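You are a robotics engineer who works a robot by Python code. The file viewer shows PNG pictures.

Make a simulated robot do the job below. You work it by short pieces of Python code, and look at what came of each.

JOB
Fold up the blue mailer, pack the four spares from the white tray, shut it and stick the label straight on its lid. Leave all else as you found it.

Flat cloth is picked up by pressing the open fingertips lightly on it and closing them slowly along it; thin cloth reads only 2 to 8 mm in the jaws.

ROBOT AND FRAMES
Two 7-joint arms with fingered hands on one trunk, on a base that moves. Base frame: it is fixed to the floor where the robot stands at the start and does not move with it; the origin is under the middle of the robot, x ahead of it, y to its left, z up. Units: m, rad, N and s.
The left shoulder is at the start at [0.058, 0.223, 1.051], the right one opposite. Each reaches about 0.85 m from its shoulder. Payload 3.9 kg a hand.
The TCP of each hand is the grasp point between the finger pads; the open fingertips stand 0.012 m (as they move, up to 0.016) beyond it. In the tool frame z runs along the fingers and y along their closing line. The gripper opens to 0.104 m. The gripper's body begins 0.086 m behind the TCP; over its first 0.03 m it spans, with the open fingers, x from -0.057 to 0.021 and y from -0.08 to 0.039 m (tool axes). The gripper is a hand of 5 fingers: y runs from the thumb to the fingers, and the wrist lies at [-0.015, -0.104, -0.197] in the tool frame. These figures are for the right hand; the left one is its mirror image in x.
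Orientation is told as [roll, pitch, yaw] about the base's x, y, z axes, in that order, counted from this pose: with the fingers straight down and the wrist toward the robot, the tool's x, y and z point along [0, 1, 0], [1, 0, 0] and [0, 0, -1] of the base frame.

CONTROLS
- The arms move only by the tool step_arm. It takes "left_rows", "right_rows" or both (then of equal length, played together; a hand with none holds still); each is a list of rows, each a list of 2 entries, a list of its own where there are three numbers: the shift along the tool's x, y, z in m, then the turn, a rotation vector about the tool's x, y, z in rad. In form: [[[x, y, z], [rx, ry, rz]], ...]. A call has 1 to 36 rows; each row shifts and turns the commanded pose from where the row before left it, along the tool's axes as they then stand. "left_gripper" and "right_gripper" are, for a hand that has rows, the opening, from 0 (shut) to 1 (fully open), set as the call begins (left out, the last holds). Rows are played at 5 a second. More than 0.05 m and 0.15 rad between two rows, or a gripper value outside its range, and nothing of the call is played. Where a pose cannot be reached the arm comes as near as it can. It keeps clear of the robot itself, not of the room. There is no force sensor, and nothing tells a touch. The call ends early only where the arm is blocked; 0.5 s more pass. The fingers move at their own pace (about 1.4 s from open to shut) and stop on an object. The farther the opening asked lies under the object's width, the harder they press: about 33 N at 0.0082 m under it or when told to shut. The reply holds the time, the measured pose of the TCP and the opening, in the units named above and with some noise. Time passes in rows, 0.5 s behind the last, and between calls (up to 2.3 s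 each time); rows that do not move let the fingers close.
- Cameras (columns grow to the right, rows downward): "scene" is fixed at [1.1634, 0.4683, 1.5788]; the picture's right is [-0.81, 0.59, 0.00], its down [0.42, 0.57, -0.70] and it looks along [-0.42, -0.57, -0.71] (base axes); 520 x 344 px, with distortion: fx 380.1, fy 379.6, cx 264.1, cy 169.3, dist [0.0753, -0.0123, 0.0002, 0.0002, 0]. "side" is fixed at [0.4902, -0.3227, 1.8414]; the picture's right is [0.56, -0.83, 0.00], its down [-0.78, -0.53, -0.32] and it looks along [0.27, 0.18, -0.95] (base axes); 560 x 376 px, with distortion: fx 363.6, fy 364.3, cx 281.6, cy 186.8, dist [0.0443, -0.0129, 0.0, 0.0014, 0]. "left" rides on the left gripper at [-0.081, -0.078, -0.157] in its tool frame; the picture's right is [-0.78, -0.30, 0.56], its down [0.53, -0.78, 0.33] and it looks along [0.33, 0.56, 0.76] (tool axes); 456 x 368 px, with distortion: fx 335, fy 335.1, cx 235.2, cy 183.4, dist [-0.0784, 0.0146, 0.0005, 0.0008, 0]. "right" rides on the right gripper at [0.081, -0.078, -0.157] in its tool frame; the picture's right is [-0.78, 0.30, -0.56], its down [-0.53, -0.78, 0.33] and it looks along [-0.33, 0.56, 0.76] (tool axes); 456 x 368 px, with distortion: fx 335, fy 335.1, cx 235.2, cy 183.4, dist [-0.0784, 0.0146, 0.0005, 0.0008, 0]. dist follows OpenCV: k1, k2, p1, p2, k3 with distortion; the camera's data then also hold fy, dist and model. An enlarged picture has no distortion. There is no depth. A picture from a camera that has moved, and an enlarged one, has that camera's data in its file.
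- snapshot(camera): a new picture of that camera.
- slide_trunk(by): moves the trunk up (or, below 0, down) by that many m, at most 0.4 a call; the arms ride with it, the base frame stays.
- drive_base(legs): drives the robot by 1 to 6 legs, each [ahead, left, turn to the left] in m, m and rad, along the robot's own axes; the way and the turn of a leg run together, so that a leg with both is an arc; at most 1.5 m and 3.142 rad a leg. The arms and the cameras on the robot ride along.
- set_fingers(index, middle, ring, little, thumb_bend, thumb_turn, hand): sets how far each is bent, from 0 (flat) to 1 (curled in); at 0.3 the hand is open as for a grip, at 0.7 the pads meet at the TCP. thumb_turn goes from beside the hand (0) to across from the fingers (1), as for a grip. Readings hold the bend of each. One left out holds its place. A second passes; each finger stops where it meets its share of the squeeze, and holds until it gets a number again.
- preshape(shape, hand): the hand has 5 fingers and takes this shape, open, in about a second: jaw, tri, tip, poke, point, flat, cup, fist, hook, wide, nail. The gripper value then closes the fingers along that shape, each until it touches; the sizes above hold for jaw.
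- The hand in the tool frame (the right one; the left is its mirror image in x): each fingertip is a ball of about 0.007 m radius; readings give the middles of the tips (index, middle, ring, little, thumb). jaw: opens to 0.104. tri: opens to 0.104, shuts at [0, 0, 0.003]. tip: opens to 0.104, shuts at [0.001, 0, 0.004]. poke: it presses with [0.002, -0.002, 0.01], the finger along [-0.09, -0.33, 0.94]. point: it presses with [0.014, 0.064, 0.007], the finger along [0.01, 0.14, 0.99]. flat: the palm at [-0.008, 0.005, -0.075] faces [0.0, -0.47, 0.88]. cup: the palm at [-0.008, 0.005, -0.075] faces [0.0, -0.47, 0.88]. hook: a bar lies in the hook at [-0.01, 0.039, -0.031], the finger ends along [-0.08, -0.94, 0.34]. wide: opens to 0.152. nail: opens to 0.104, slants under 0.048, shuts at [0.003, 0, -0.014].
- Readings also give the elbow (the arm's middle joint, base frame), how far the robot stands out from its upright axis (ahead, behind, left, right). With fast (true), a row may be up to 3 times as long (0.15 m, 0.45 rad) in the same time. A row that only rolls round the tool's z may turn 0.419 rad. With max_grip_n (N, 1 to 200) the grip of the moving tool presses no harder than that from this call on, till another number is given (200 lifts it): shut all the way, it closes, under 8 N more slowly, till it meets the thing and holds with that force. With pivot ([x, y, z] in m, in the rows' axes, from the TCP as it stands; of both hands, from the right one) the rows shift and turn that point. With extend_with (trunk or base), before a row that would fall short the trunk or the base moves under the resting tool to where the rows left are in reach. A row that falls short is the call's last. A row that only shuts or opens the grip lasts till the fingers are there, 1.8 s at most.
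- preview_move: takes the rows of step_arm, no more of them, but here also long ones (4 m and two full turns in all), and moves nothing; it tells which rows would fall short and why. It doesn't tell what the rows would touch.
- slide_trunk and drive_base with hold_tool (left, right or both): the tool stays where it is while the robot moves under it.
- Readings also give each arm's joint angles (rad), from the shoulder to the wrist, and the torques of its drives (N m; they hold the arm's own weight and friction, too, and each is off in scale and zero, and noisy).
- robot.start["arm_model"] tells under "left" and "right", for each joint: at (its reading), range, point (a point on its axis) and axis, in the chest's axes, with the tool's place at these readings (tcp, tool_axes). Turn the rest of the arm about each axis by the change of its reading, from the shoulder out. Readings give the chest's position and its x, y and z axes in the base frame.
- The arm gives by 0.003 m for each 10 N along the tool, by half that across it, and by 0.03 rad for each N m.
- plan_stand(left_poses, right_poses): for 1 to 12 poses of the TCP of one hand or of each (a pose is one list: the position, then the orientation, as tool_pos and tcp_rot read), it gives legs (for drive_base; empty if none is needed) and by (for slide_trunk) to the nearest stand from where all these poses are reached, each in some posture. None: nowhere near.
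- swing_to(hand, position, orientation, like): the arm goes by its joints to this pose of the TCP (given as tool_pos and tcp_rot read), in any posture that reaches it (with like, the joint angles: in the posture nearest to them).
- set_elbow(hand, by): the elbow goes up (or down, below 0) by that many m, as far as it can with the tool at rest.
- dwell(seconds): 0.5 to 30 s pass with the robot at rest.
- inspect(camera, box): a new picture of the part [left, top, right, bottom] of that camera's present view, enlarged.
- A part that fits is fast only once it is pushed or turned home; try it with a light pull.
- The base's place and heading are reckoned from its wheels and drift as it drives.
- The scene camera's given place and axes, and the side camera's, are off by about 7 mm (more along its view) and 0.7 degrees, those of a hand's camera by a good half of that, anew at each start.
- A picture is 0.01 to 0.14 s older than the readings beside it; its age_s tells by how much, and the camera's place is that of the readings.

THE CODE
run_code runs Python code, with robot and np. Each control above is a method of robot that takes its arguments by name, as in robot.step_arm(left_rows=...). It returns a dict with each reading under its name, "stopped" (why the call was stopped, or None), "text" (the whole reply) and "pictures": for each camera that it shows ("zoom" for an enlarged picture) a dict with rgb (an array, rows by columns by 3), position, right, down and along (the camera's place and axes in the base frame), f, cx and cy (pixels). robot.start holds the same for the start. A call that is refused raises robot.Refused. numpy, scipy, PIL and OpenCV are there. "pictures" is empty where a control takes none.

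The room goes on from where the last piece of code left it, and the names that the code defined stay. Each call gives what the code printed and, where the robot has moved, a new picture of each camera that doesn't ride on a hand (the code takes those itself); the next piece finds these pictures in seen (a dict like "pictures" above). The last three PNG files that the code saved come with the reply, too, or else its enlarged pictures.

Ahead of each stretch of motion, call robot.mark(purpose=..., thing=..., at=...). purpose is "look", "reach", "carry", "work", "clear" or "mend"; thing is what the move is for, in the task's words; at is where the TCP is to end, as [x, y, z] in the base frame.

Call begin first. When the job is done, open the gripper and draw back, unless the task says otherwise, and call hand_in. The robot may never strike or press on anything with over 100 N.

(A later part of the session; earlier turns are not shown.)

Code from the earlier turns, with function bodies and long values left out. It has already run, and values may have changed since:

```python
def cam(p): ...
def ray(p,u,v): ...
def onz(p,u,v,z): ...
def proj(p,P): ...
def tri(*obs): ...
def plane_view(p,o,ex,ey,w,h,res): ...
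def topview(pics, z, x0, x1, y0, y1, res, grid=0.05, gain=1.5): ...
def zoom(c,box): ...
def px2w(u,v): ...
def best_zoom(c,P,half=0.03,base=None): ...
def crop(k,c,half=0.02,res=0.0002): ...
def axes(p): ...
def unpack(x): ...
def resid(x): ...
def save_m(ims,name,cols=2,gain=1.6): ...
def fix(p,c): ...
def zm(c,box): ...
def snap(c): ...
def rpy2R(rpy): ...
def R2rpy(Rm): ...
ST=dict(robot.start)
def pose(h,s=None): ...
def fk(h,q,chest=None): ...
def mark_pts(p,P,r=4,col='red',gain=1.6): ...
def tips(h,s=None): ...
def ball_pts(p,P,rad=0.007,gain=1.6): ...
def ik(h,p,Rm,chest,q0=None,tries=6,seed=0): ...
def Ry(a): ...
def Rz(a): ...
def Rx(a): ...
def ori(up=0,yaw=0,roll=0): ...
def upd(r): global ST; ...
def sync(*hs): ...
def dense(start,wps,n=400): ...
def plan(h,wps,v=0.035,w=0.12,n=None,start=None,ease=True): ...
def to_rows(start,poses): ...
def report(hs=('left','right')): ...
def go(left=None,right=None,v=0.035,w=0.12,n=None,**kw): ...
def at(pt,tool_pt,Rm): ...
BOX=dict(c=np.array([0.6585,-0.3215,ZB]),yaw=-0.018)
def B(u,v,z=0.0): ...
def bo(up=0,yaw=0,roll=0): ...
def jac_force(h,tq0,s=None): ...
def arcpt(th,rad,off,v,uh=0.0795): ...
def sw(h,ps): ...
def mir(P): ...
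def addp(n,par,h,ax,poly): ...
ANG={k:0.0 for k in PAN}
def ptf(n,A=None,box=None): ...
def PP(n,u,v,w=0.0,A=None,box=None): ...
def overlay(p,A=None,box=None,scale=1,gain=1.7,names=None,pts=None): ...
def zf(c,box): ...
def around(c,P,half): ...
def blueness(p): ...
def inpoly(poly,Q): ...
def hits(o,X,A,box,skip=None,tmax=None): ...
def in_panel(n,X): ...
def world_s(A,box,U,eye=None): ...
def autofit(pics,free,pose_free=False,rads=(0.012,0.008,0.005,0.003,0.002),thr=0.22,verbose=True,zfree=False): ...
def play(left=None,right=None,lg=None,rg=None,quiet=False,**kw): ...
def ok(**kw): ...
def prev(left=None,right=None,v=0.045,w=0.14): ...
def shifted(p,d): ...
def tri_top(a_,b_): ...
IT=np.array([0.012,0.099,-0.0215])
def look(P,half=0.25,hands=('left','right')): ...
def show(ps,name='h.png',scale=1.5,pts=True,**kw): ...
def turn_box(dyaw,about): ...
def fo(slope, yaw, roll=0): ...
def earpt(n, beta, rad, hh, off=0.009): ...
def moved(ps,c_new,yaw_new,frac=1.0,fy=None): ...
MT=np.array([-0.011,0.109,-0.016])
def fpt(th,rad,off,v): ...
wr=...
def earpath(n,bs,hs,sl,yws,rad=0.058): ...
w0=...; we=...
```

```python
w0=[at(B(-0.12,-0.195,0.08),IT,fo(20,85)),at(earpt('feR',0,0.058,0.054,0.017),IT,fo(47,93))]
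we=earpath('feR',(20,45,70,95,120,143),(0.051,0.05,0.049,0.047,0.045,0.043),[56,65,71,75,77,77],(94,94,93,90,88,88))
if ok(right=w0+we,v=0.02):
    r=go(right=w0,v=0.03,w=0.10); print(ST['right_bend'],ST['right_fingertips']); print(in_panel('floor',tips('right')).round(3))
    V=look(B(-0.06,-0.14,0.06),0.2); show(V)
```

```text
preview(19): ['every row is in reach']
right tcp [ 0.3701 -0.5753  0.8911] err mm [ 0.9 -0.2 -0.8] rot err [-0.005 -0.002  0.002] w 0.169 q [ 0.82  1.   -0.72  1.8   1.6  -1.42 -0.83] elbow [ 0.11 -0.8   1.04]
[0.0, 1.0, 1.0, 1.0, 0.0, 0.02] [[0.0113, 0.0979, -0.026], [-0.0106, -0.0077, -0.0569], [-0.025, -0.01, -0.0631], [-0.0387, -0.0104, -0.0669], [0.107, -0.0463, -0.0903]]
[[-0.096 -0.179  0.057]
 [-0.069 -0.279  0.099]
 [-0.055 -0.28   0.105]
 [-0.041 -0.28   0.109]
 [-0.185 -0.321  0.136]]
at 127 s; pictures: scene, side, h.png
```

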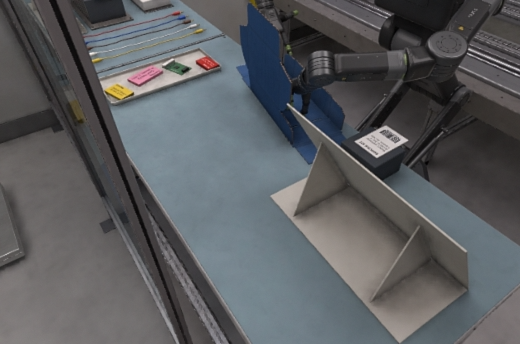

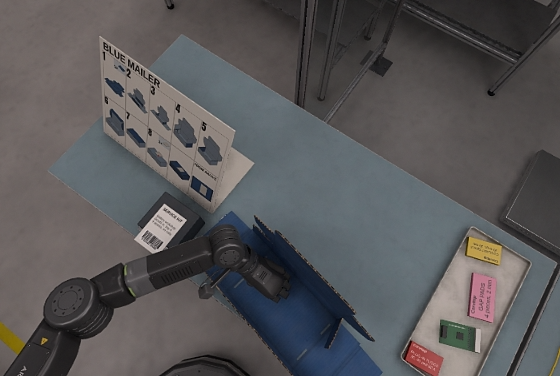

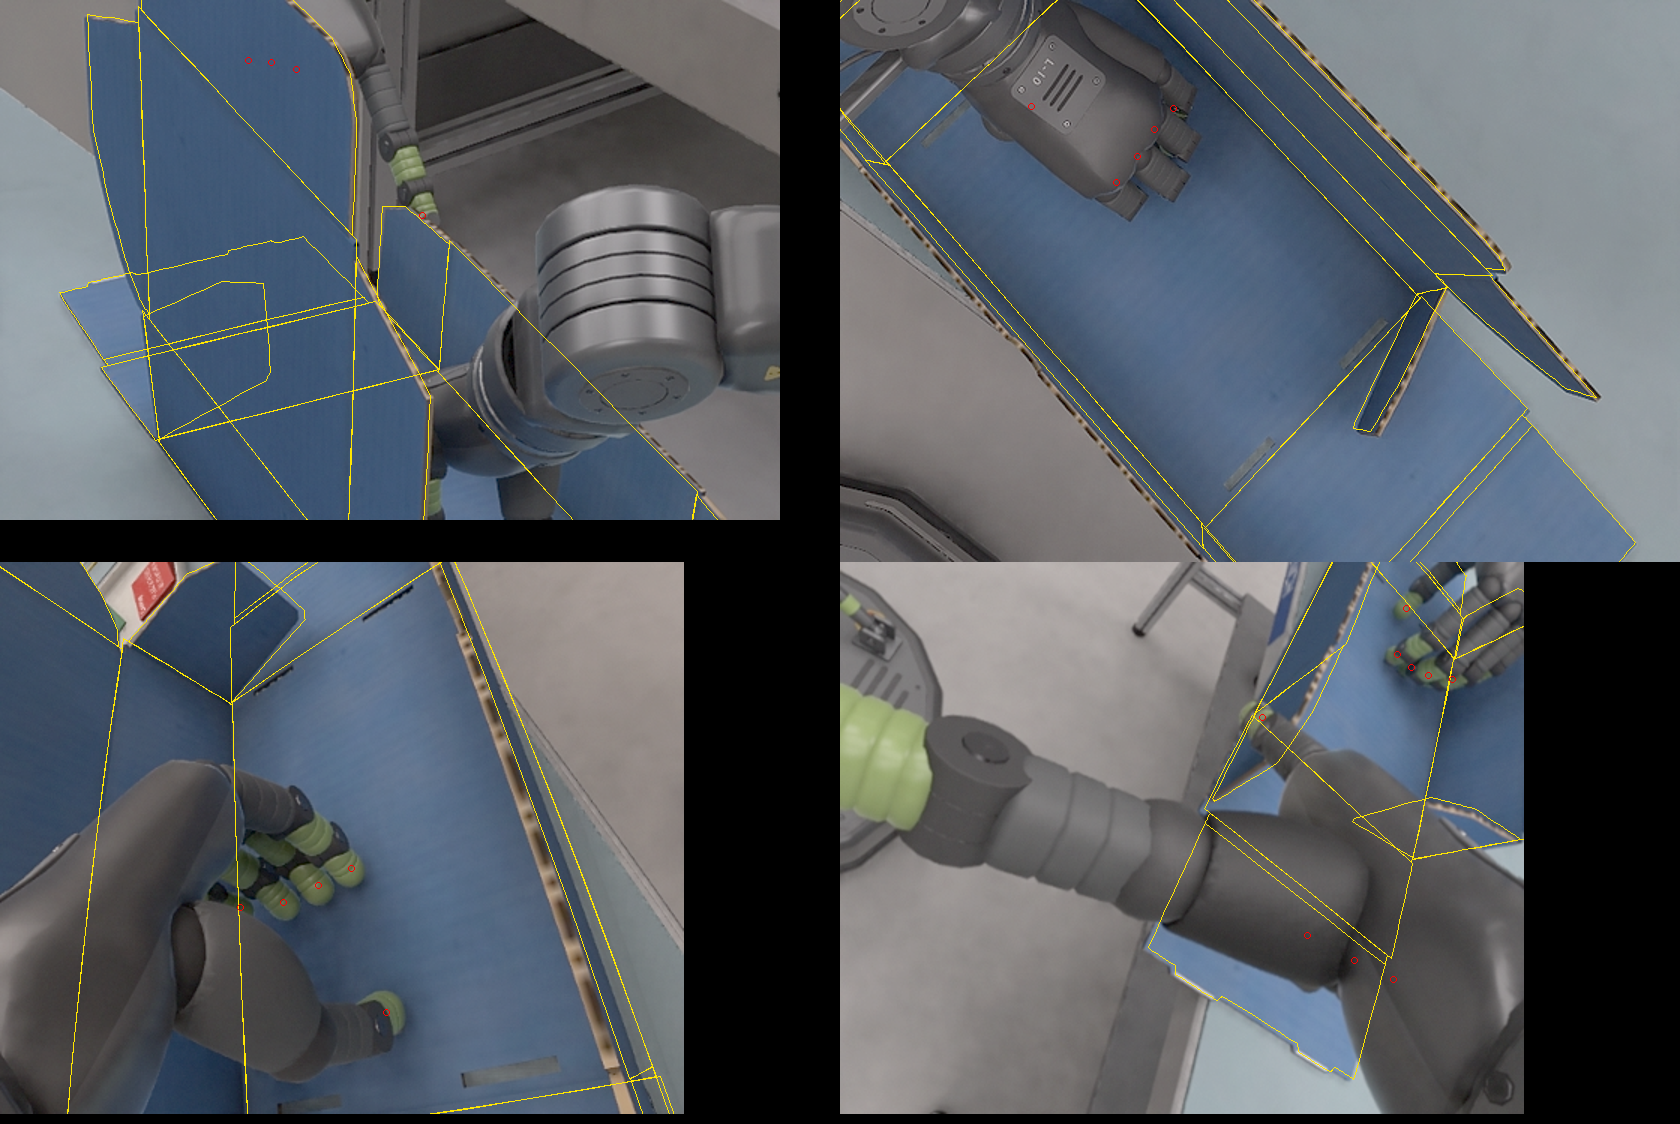

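```python
we=earpath('feR',(5,25,48,72,96,120,143),(0.046,0.042,0.040,0.038,0.036,0.034,0.032),[52,58,65,70,73,75,75],(94,94,94,93,90,88,88))
robot.mark(purpose='work',thing='turn in the right front ear',at=we[-1][0].tolist())
if ok(right=we,v=0.02):
    r=go(right=we,v=0.018,w=0.09); print(ST['right_fingertips'][0])
    ANG.update(feR=138,front=84)
    V=look(B(-0.03,-0.10,0.05),0.16); autofit([V[1],V[2],V[3]],['front','feR'],False,rads=(0.01,0.006,0.004,0.003)); show(V)
```

```text
preview(10): ['every row is in reach']
right tcp [ 0.4422 -0.4831  0.9197] err mm [ 0.9  0.9 -0.6] rot err [-0.002 -0.004  0.   ] w 0.173 q [ 1.25  0.48 -1.06  1.47  1.22 -1.81 -0.47] elbow [ 0.25 -0.67  1.06]
[0.0072, 0.102, -0.0321]
fit {'front': (78.5, 28), 'feR': (139.2, 16)} box [ 0.5067 -0.3198  0.8495] -0.2133 n [66, 16, 34] med mm 0.56
at 130 s; pictures: scene, side, h.png
```

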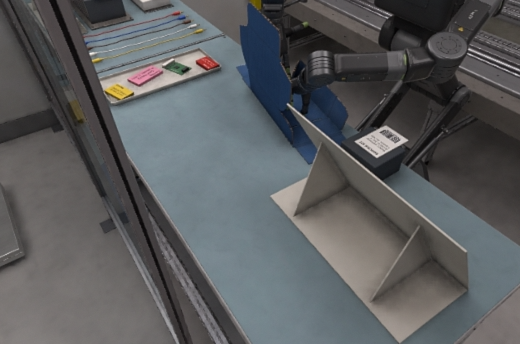

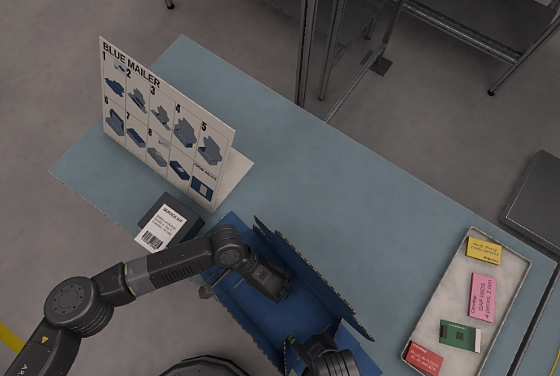

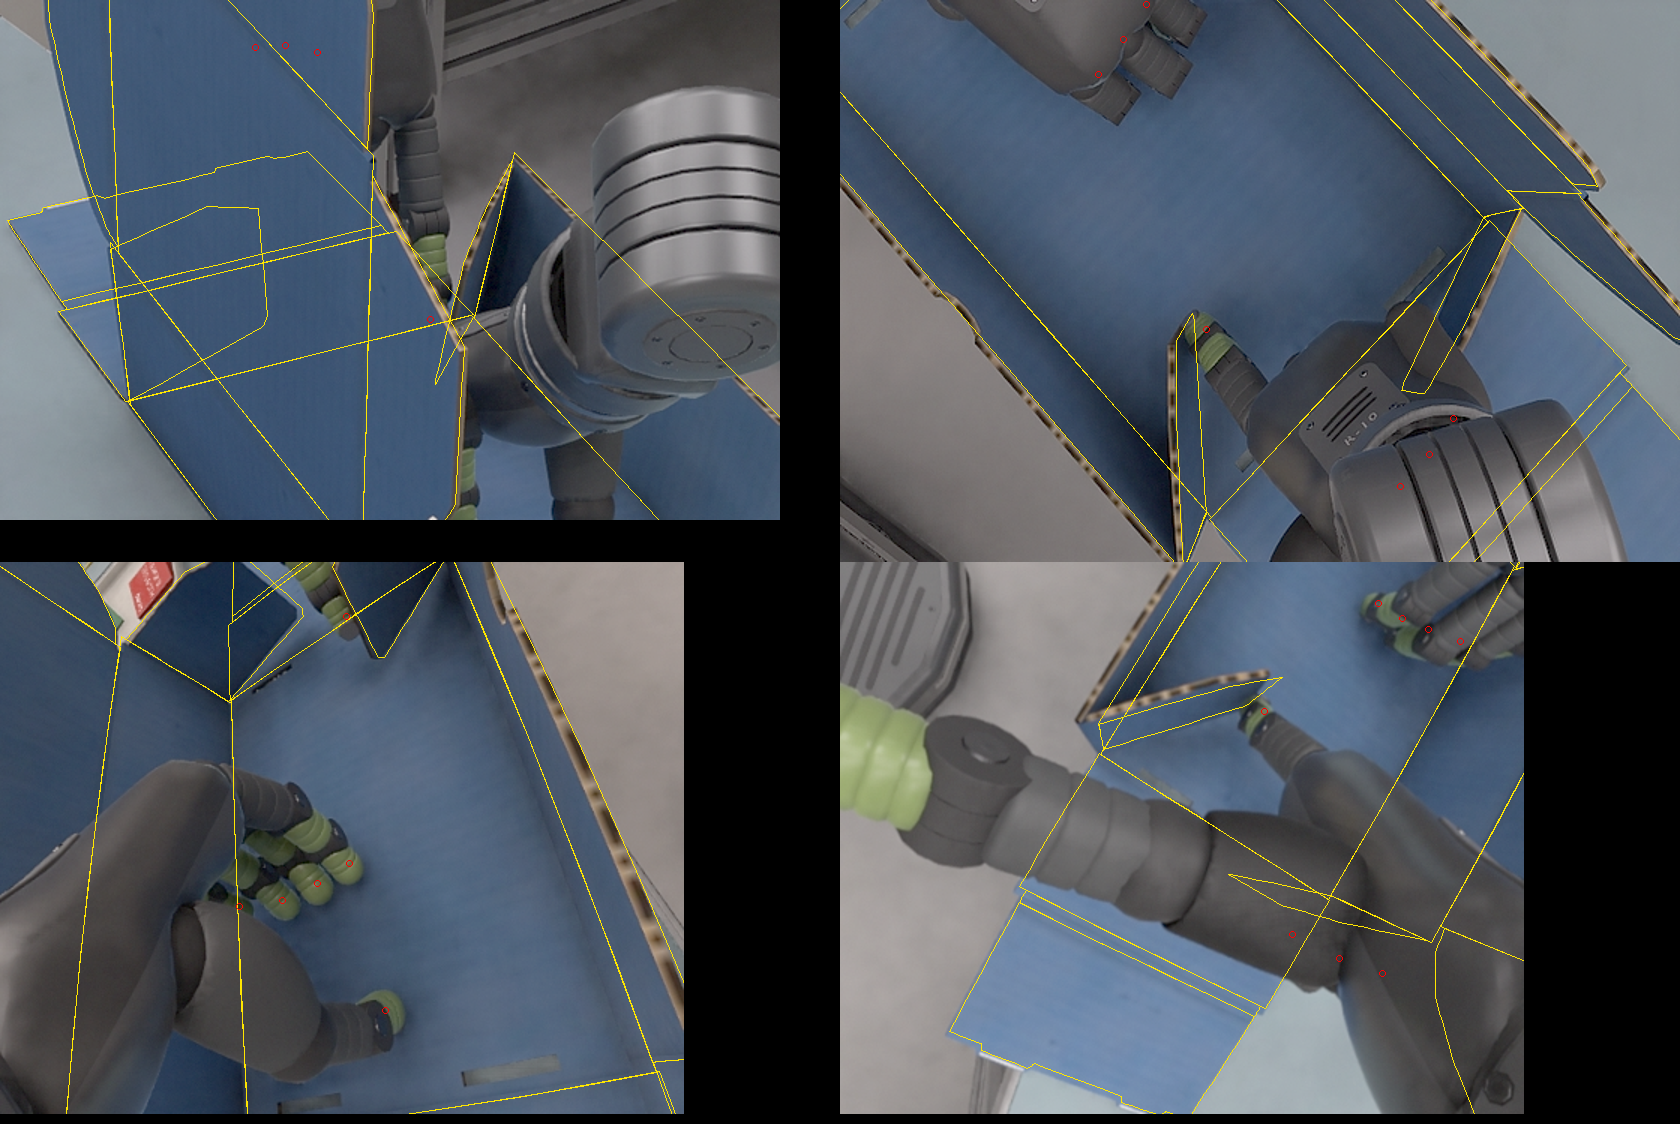

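```python
ANG.update(front=82)
w1=earpath('feR',(120,95,72),(0.028,0.025,0.023),[75,75,74],(85,78,68))+[at(B(-0.008,-0.162,0.03),IT,fo(73,52)),at(B(0.022,-0.158,0.036),IT,fo(72,38))]
w2=earpath('beR',(74,100,125,146),(0.038,0.036,0.034,0.032),(72,72,72,72),(34,31,29,28))
robot.mark(purpose='work',thing='turn in the right back ear',at=w2[-1][0].tolist())
if ok(right=w1+w2,v=0.02):
    r=go(right=w1+w2,v=0.018,w=0.10); print(ST['right_fingertips'][0])
    ANG.update(feR=86,front=80,beR=140,back=78)
    V=look(B(0.0,-0.10,0.05),0.17); autofit([V[1],V[2],V[3]],['front','feR','back','beR'],False,rads=(0.01,0.006,0.004,0.003)); show(V)
```

```text
preview(15): ['every row is in reach']
right tcp [ 0.4403 -0.4425  0.9164] err mm [-1.7 -0.3 -0.7] rot err [-0.001 -0.004 -0.001] w 0.1671 q [ 1.23  0.46 -1.05  1.49  1.12 -1.77  0.58] elbow [ 0.25 -0.66  1.06]
[0.0101, 0.0907, -0.0177]
fit {'front': (72.7, 19), 'feR': (96.2, 5), 'back': (84.9, 6), 'beR': (137.9, 23)} box [ 0.5067 -0.3198  0.8495] -0.2133 n [37, 6, 35] med mm 0.51
at 134 s; pictures: scene, side, h.png
```

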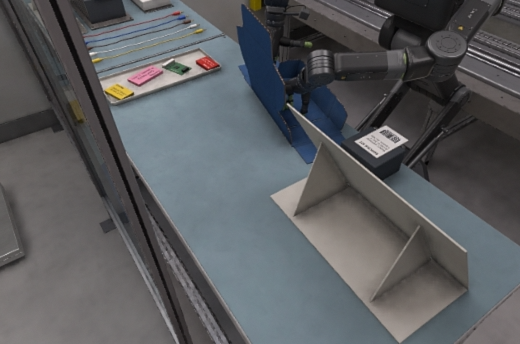

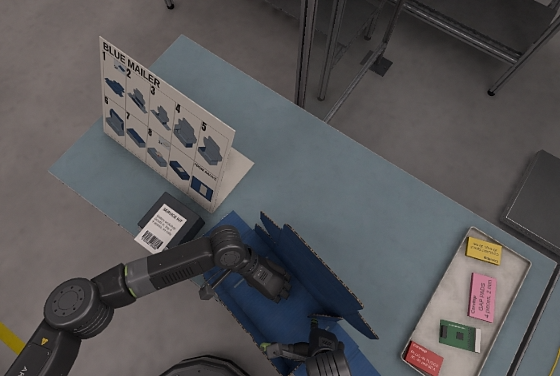

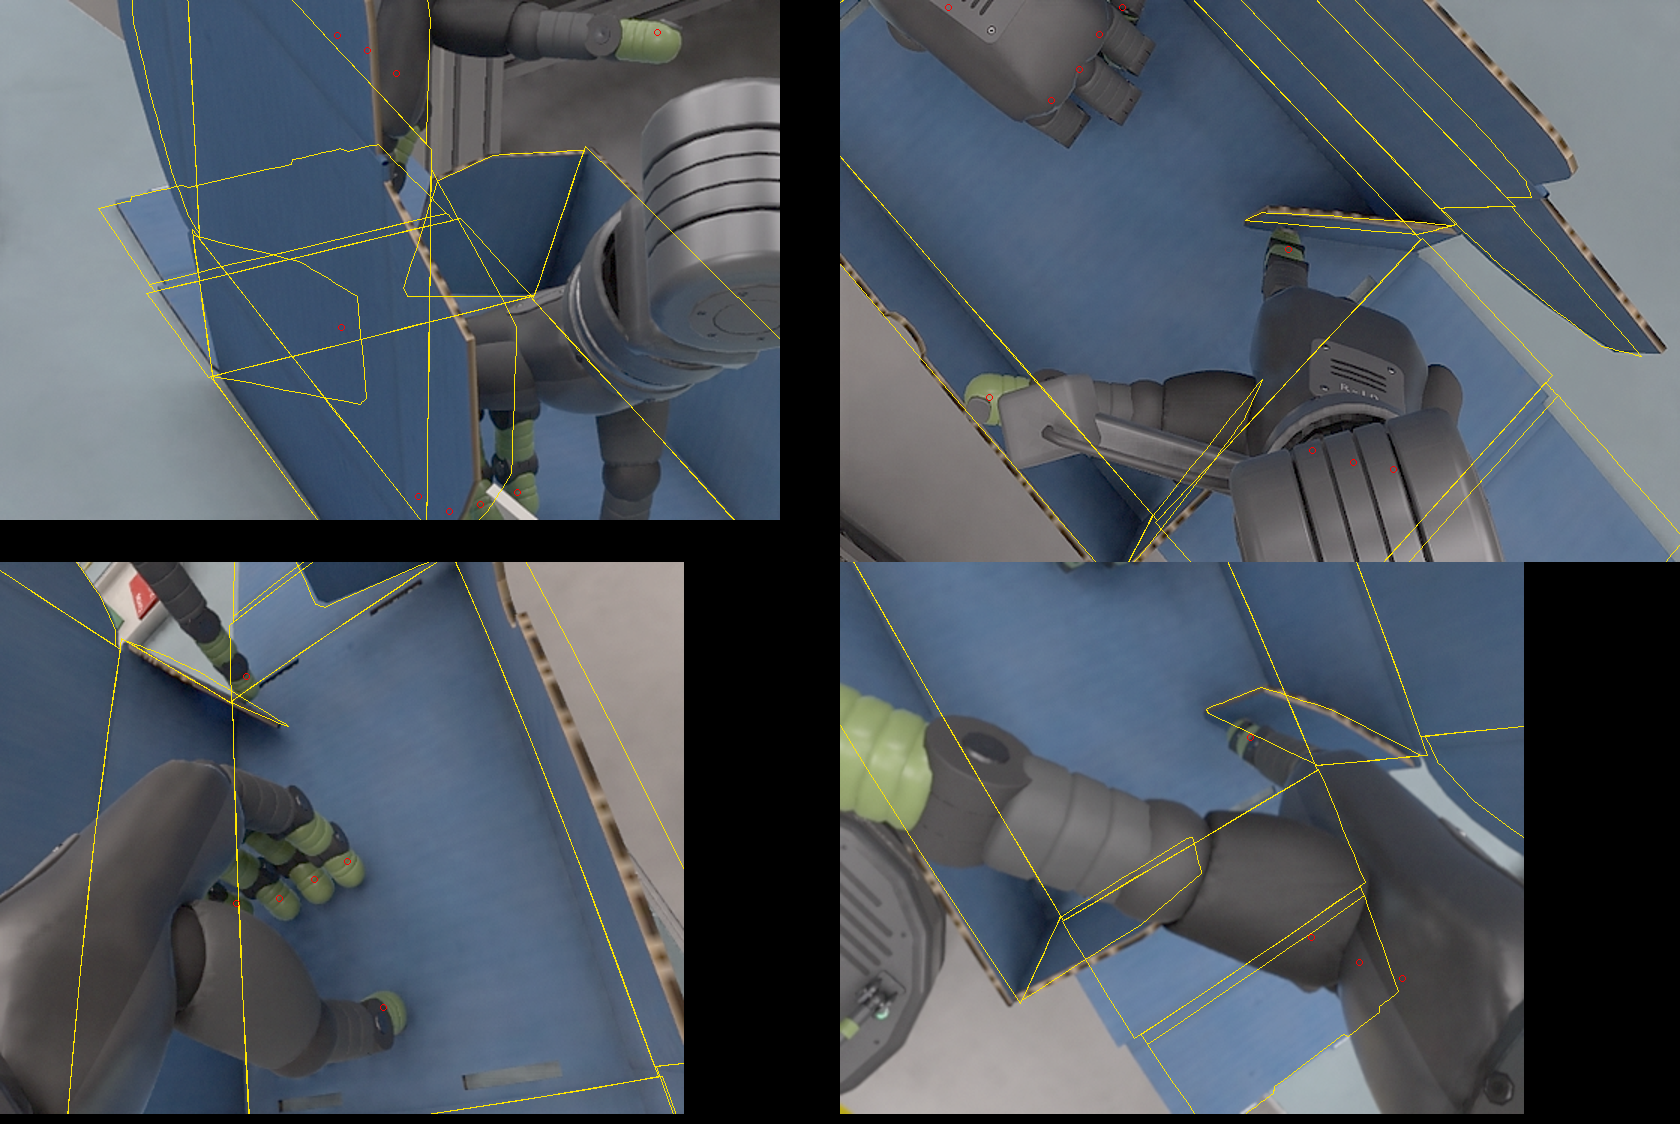

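```python
ANG.update(front=79,feR=87,back=77,beR=138)
turn_box(-1.3,B(0.0,0.06))
V0=look(B(0.0,-0.03,0.08),0.33,hands=())
autofit(V0,['front','feR','back','beR','lid'],True,rads=(0.008,0.006,0.004,0.003))
w1=earpath('beR',(120,95,72),(0.028,0.025,0.024),[72,72,72],(29,31,34))+[at(B(0.0,-0.185,0.04),IT,fo(66,45)),at(B(-0.05,-0.195,0.05),IT,fo(52,55))]
robot.mark(purpose='clear',thing='right back ear',at=w1[-1][0].tolist())
if ok(right=w1,v=0.02):
    r=go(right=w1,v=0.02,w=0.10)
    ANG.update(beR=86)
    V=look(B(0.0,-0.04,0.07),0.28); autofit([V[0],V[1],V[3]],['front','feR','back','beR','lid'],True,rads=(0.01,0.006,0.004,0.003)); show(V)
```

```text
fit {'front': (77.3, 35), 'feR': (94.7, 10), 'back': (81.1, 35), 'beR': (140.7, 10), 'lid': (4.9, 3)} box [ 0.5038 -0.3207  0.8495] -0.2358 n [216, 170] med mm 0.68
preview(12): ['every row is in reach']
right tcp [ 0.34   -0.5754  0.896 ] err mm [-1.7 -0.7 -1.3] rot err [-0.004 -0.002  0.003] w 0.1684 q [ 0.85  1.18 -0.85  2.1   1.3  -1.25  0.08] elbow [ 0.08 -0.83  1.07]
fit {'front': (77.2, 45), 'feR': (92.7, 18), 'back': (80.3, 44), 'beR': (97.4, 21), 'lid': (4.9, 2)} box [ 0.5035 -0.3207  0.8495] -0.2361 n [200, 169, 52] med mm 0.67
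at 137 s; pictures: scene, side, h.png
```

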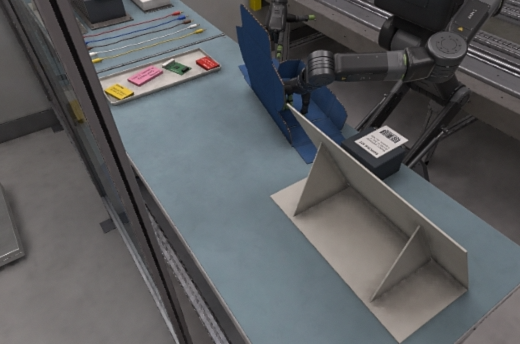

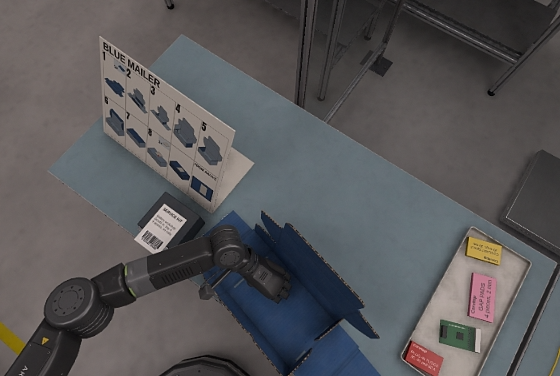

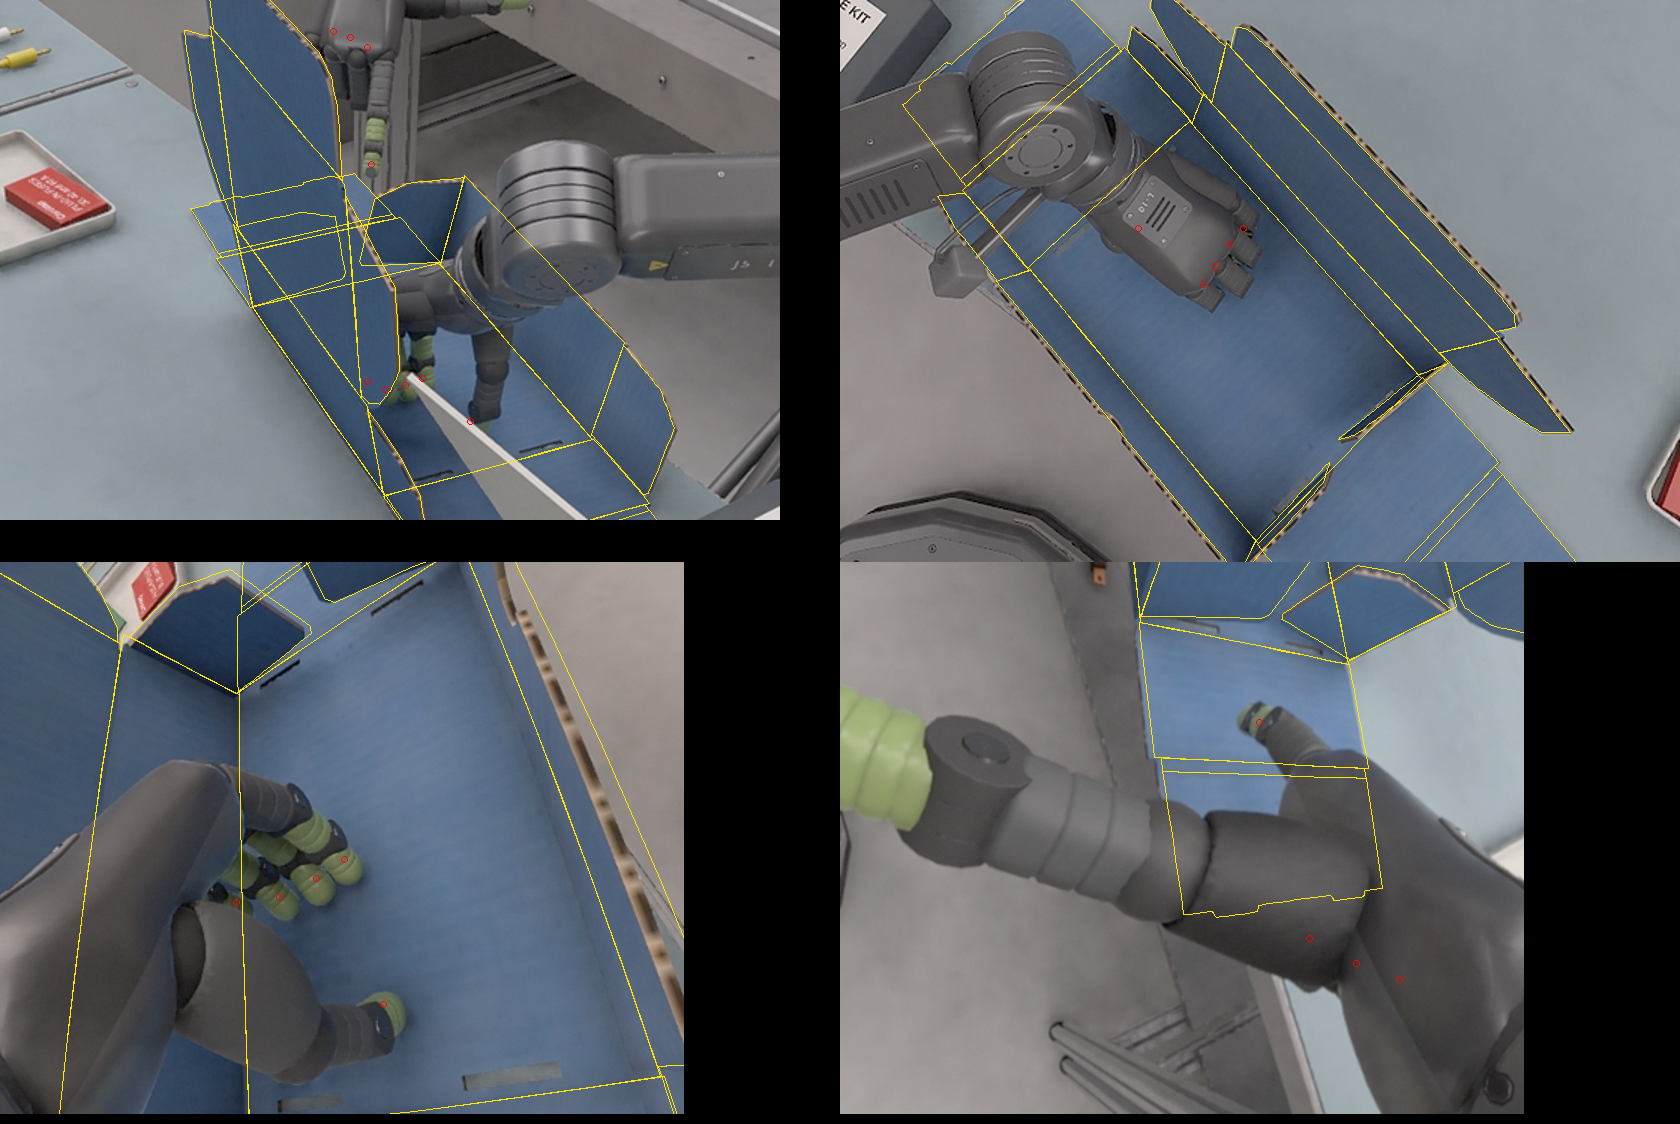

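```python
wa=[at(B(0.0,-0.165,0.092),IT,fo(34,62)),at(B(0.050,-0.098,0.086),IT,fo(25,66))]
wb=[at(B(0.046,-0.097,0.059),IT,fo(25,66))]
wc=[at(B(0.044,-0.10,0.088),IT,fo(25,66)),at(B(-0.04,-0.125,0.105),IT,fo(27,58)),at(B(-0.115,-0.118,0.085),IT,fo(27,50)),at(B(-0.108,-0.105,0.058),IT,fo(27,46))]
wd=[at(B(-0.083,-0.10,0.058),IT,fo(27,46))]
we_=[at(B(-0.108,-0.125,0.05),IT,fo(27,44)),at(B(-0.108,-0.178,0.0),IT,fo(27,36)),at(B(-0.095,-0.186,-0.026),IT,fo(26,32)),at(B(-0.062,-0.186,-0.026),IT,fo(25,32))]
print([round(sw('right',w_),3) for w_ in wa+wb+wc+wd+we_])
if ok(right=wa+wb+wc+wd+we_,v=0.02):
    robot.mark(purpose='work',thing='set the back wall upright by its ear',at=wb[-1][0].tolist())
    s1=plan('right',wa,0.03); s1+=plan('right',wb,0.009,start=s1[-1],ease=False)
    r=play(right=s1); print(ST['right_fingertips'][0])
    ANG.update(back=88,beR=88)
    V=look(B(0.0,-0.06,0.07),0.22); autofit([V[0],V[1]],['back','beR','lid'],True,rads=(0.01,0.006,0.004,0.003)); show(V)
```

```text
[np.float64(0.397), np.float64(0.458), np.float64(0.462), np.float64(0.452), np.float64(0.336), np.float64(0.245), np.float64(0.254), np.float64(0.276), np.float64(0.251), np.float64(0.265), np.float64(0.288), np.float64(0.311)]
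preview(35): ['every row is in reach']
right tcp [ 0.4793 -0.5023  0.8624] err mm [-1.4  1.5  1.9] rot err [ 0.006 -0.012  0.004] w 0.1683 q [ 0.78  0.87 -0.81  1.64  1.51 -0.8  -0.55] elbow [ 0.13 -0.77  1.01]
[0.0093, 0.0917, -0.0192]
fit {'back': (91.0, 22), 'beR': (88.0, 0), 'lid': (5.2, 1)} box [ 0.5042 -0.3176  0.8495] -0.2356 n [140, 40] med mm 0.48
at 140 s; pictures: scene, side, h.png
```

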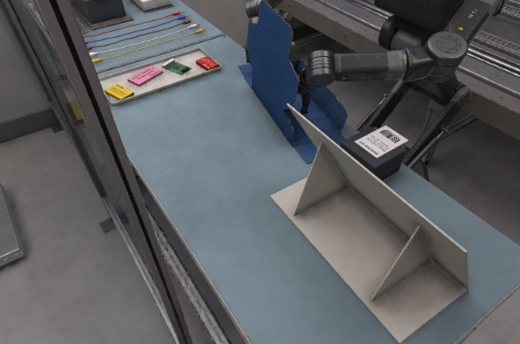

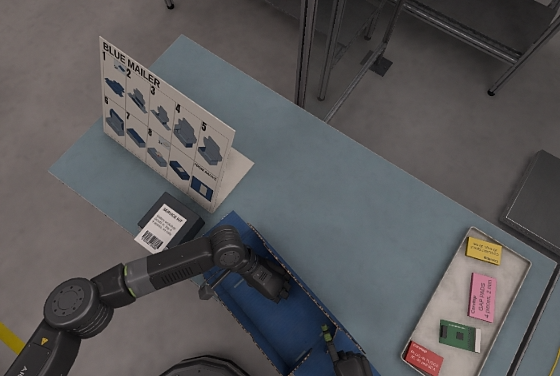

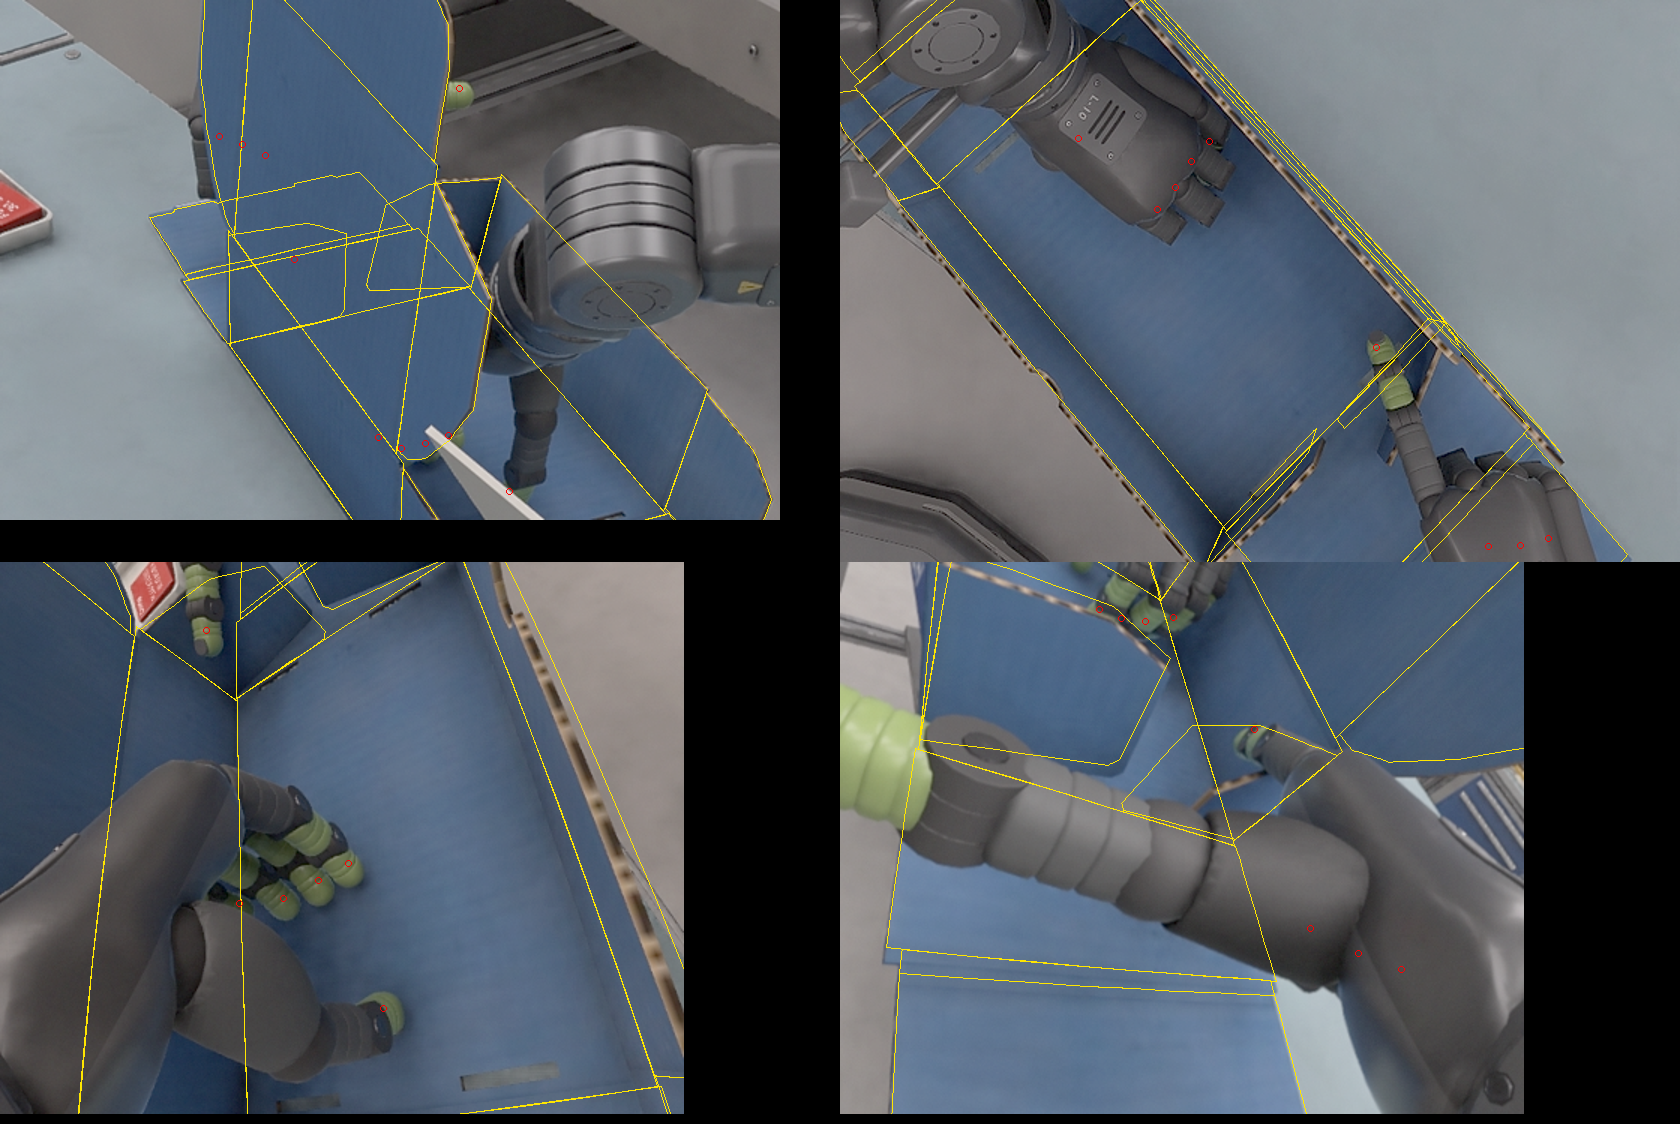

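```python
import inspect as _i
report()
print(BOX, ANG)
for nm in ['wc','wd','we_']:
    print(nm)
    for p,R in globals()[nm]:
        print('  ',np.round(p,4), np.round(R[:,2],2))
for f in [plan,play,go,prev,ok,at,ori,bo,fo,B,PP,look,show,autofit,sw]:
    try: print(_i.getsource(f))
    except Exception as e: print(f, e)
V=look(B(0,-0.08,0.03),0.16,['left','right'])
show(V)
```

```text
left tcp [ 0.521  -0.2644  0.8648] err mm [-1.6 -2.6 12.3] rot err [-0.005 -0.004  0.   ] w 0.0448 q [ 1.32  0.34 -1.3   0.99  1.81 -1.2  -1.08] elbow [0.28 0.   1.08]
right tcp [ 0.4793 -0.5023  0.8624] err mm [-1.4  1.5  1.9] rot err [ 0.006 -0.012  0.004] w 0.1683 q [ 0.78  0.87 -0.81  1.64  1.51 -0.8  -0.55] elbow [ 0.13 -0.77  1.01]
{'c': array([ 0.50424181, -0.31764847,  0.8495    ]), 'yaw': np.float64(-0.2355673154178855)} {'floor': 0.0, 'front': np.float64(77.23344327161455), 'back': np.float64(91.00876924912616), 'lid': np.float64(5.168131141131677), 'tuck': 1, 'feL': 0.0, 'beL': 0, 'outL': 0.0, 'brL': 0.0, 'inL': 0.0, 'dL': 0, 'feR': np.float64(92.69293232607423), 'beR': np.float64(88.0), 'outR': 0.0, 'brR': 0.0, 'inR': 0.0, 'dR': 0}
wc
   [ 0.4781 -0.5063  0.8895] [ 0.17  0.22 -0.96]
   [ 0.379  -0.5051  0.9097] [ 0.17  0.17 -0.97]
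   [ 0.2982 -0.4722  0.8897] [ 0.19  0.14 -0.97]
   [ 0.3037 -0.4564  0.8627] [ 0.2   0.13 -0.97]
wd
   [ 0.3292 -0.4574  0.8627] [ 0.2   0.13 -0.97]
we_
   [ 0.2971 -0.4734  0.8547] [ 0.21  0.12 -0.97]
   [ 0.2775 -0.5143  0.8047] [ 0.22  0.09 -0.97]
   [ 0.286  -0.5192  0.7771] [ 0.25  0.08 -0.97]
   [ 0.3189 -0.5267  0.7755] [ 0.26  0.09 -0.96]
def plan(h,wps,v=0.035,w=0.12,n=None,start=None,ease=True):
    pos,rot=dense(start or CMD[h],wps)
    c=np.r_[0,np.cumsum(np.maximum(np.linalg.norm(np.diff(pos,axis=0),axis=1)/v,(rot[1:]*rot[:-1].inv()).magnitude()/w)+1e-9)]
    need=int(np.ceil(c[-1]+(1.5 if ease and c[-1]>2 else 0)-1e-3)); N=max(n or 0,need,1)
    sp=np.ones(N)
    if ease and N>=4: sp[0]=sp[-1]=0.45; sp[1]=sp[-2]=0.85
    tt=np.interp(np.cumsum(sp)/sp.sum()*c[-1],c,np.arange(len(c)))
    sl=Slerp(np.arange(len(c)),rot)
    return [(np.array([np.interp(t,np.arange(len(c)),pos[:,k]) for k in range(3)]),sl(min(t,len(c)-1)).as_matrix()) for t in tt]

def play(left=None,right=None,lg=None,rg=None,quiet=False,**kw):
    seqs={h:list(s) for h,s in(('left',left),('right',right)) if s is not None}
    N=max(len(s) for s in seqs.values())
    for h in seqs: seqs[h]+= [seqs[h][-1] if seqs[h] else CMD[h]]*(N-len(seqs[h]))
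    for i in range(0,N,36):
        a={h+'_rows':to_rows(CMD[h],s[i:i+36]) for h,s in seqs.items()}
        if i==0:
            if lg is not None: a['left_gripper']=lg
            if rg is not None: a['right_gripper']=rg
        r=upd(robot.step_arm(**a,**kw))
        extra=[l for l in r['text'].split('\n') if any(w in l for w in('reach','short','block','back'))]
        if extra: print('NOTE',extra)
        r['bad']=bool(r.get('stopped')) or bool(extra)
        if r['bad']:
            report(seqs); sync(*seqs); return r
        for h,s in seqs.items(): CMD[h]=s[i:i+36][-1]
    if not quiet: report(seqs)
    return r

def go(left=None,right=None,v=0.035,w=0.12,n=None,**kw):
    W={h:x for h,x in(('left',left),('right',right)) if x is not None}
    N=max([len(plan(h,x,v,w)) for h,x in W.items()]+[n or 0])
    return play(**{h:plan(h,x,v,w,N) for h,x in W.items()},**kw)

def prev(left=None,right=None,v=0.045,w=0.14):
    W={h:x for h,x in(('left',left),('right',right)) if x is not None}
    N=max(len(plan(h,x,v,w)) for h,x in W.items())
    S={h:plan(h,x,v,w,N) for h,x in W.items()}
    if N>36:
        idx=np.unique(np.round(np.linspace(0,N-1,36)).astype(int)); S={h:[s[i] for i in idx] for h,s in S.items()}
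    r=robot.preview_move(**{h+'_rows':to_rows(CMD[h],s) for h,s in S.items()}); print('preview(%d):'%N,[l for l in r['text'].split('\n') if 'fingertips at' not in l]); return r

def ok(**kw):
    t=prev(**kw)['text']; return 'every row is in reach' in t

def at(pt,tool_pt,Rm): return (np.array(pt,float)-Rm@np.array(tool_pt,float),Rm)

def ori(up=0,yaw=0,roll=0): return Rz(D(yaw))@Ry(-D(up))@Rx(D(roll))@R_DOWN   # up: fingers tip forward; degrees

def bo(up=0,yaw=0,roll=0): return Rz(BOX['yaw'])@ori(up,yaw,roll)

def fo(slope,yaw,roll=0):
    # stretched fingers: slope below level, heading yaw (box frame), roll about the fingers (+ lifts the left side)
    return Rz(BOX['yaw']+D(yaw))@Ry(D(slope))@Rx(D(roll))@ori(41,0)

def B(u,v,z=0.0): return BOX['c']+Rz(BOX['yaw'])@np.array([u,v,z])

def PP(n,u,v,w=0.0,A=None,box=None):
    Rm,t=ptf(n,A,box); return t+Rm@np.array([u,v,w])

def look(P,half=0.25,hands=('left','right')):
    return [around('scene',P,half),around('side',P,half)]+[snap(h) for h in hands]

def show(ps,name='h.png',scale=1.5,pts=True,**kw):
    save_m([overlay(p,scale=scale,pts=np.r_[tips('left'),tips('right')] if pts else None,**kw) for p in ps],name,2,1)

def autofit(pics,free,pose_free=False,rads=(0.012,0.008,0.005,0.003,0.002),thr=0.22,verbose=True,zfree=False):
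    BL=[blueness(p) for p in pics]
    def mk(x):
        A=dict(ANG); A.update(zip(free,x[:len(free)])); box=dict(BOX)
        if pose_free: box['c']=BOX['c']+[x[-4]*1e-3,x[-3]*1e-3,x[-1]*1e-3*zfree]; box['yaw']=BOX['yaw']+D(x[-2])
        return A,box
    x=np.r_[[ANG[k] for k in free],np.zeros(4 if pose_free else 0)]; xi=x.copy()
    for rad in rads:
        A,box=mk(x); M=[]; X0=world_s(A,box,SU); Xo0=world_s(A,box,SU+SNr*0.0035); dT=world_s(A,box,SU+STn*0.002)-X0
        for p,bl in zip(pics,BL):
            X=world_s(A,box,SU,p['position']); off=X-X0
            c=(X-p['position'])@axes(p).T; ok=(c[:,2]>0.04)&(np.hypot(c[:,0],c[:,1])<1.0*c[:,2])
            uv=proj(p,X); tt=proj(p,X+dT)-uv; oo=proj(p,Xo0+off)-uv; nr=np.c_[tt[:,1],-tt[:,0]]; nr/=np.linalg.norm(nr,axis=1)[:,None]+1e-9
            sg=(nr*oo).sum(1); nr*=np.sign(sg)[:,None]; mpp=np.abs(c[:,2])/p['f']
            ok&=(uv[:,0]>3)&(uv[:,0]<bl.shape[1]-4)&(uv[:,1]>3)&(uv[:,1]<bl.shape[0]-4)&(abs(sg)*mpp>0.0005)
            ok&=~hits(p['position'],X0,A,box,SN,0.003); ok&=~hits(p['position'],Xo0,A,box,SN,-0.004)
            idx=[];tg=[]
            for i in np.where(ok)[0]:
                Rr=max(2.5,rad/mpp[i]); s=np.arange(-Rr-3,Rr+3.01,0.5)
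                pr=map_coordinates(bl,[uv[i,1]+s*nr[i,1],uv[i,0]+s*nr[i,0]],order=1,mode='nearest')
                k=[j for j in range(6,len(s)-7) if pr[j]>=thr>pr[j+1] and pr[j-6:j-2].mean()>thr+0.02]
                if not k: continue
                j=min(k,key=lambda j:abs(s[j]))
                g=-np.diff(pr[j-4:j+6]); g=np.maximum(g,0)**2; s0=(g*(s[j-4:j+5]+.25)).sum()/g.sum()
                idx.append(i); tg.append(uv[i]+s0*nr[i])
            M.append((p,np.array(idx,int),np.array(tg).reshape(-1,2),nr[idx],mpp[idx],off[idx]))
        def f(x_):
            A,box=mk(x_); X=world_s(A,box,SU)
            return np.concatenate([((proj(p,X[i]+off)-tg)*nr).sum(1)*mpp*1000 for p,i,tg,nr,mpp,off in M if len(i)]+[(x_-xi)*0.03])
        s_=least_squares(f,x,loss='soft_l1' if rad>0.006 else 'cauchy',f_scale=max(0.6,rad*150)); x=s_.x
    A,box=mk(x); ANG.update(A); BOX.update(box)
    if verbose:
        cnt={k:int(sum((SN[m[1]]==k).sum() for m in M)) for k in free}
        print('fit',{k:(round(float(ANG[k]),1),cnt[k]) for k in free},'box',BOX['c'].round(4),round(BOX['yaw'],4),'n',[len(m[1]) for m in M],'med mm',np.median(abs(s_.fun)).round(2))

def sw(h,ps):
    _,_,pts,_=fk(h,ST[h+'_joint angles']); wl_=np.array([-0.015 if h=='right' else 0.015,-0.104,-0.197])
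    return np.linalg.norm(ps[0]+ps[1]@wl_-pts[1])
at 140 s; pictures: h.png
```

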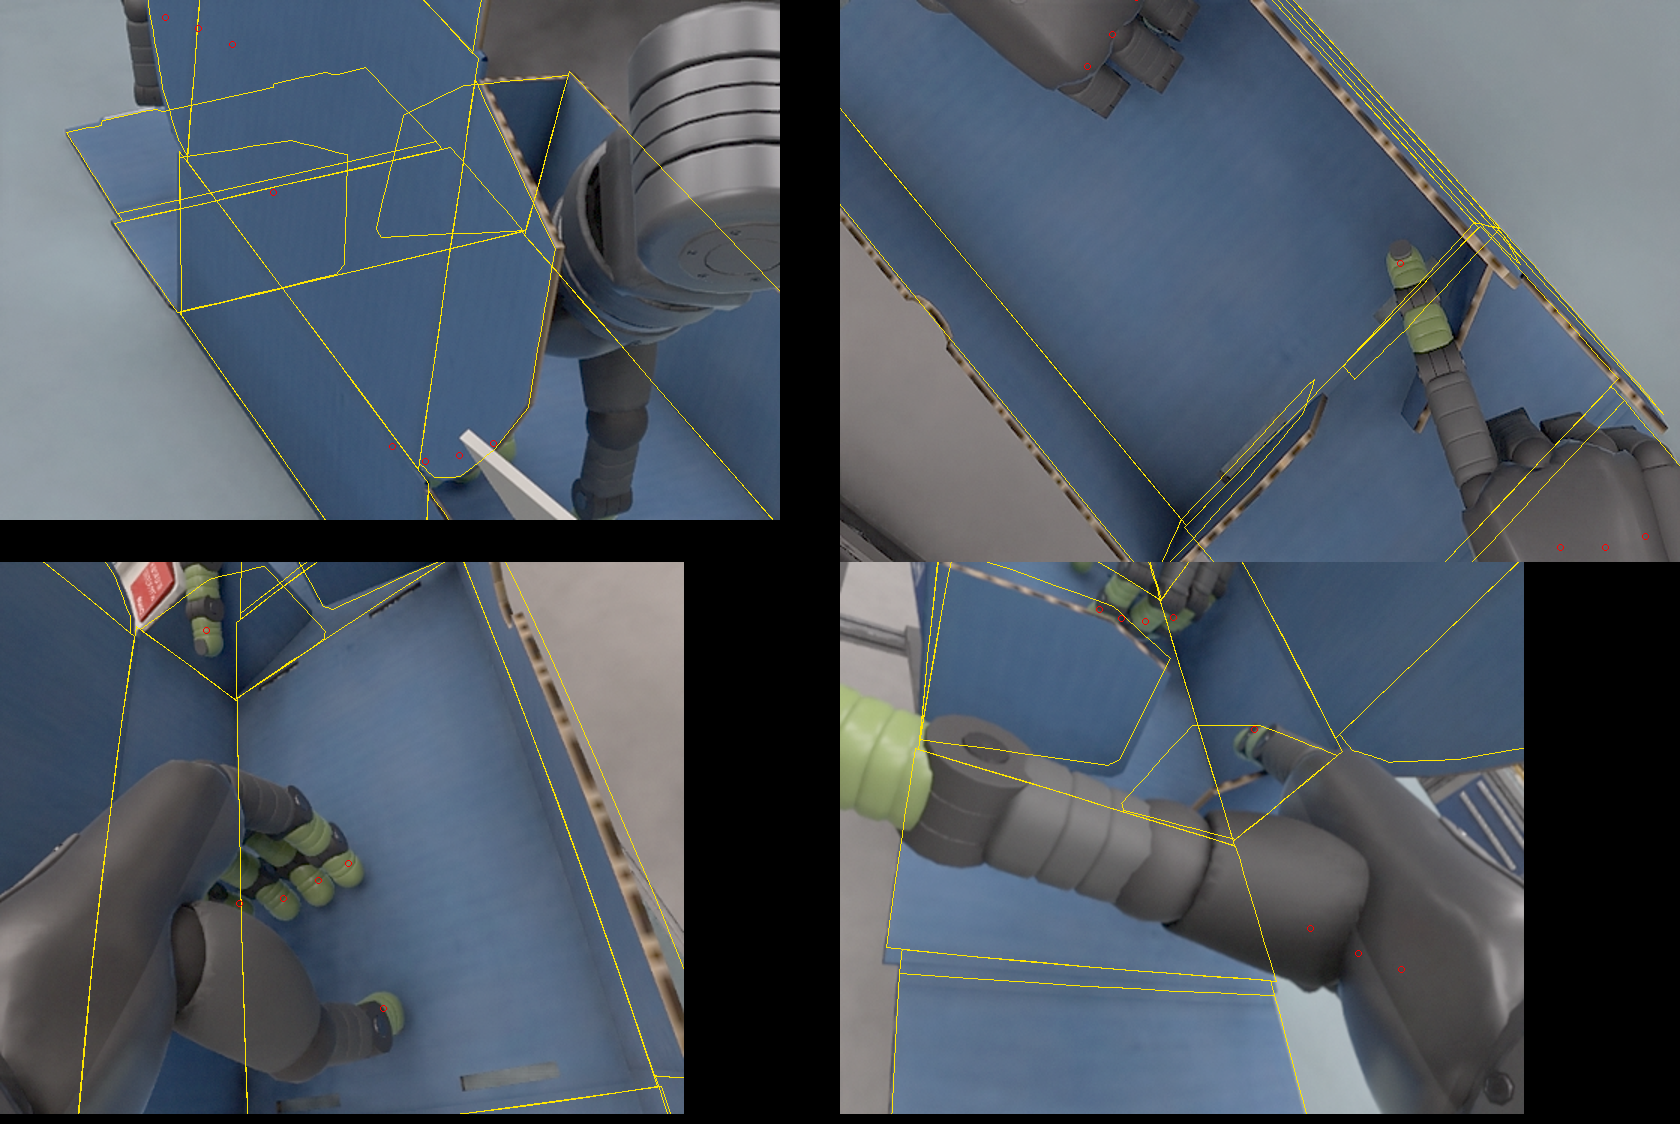

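```python
robot.mark(purpose="clear",thing="right back ear of the mailer",at=list(map(float,wc[0][0])))
r=go(right=wc[:1],v=0.02)
V=look(B(0,-0.09,0.03),0.16,['left','right'])
ANG['beR']=80; ANG['back']=86
autofit(V,['back','lid','front','feR','beR'],pose_free=False,rads=(0.012,0.008,0.005,0.003,0.002))
show(V)
```

```text
right tcp [ 0.476  -0.5074  0.8888] err mm [-2.1 -1.1 -0.7] rot err [-0.003 -0.002  0.001] w 0.1683 q [ 0.82  0.9  -0.8   1.68  1.5  -0.85 -0.49] elbow [ 0.13 -0.78  1.02]
fit {'back': (85.6, 19), 'lid': (4.9, 1), 'front': (76.9, 20), 'feR': (89.5, 27), 'beR': (81.9, 21)} box [ 0.5042 -0.3176  0.8495] -0.2356 n [101, 45, 4, 44] med mm 0.47
at 141 s; pictures: scene, side, h.png
```

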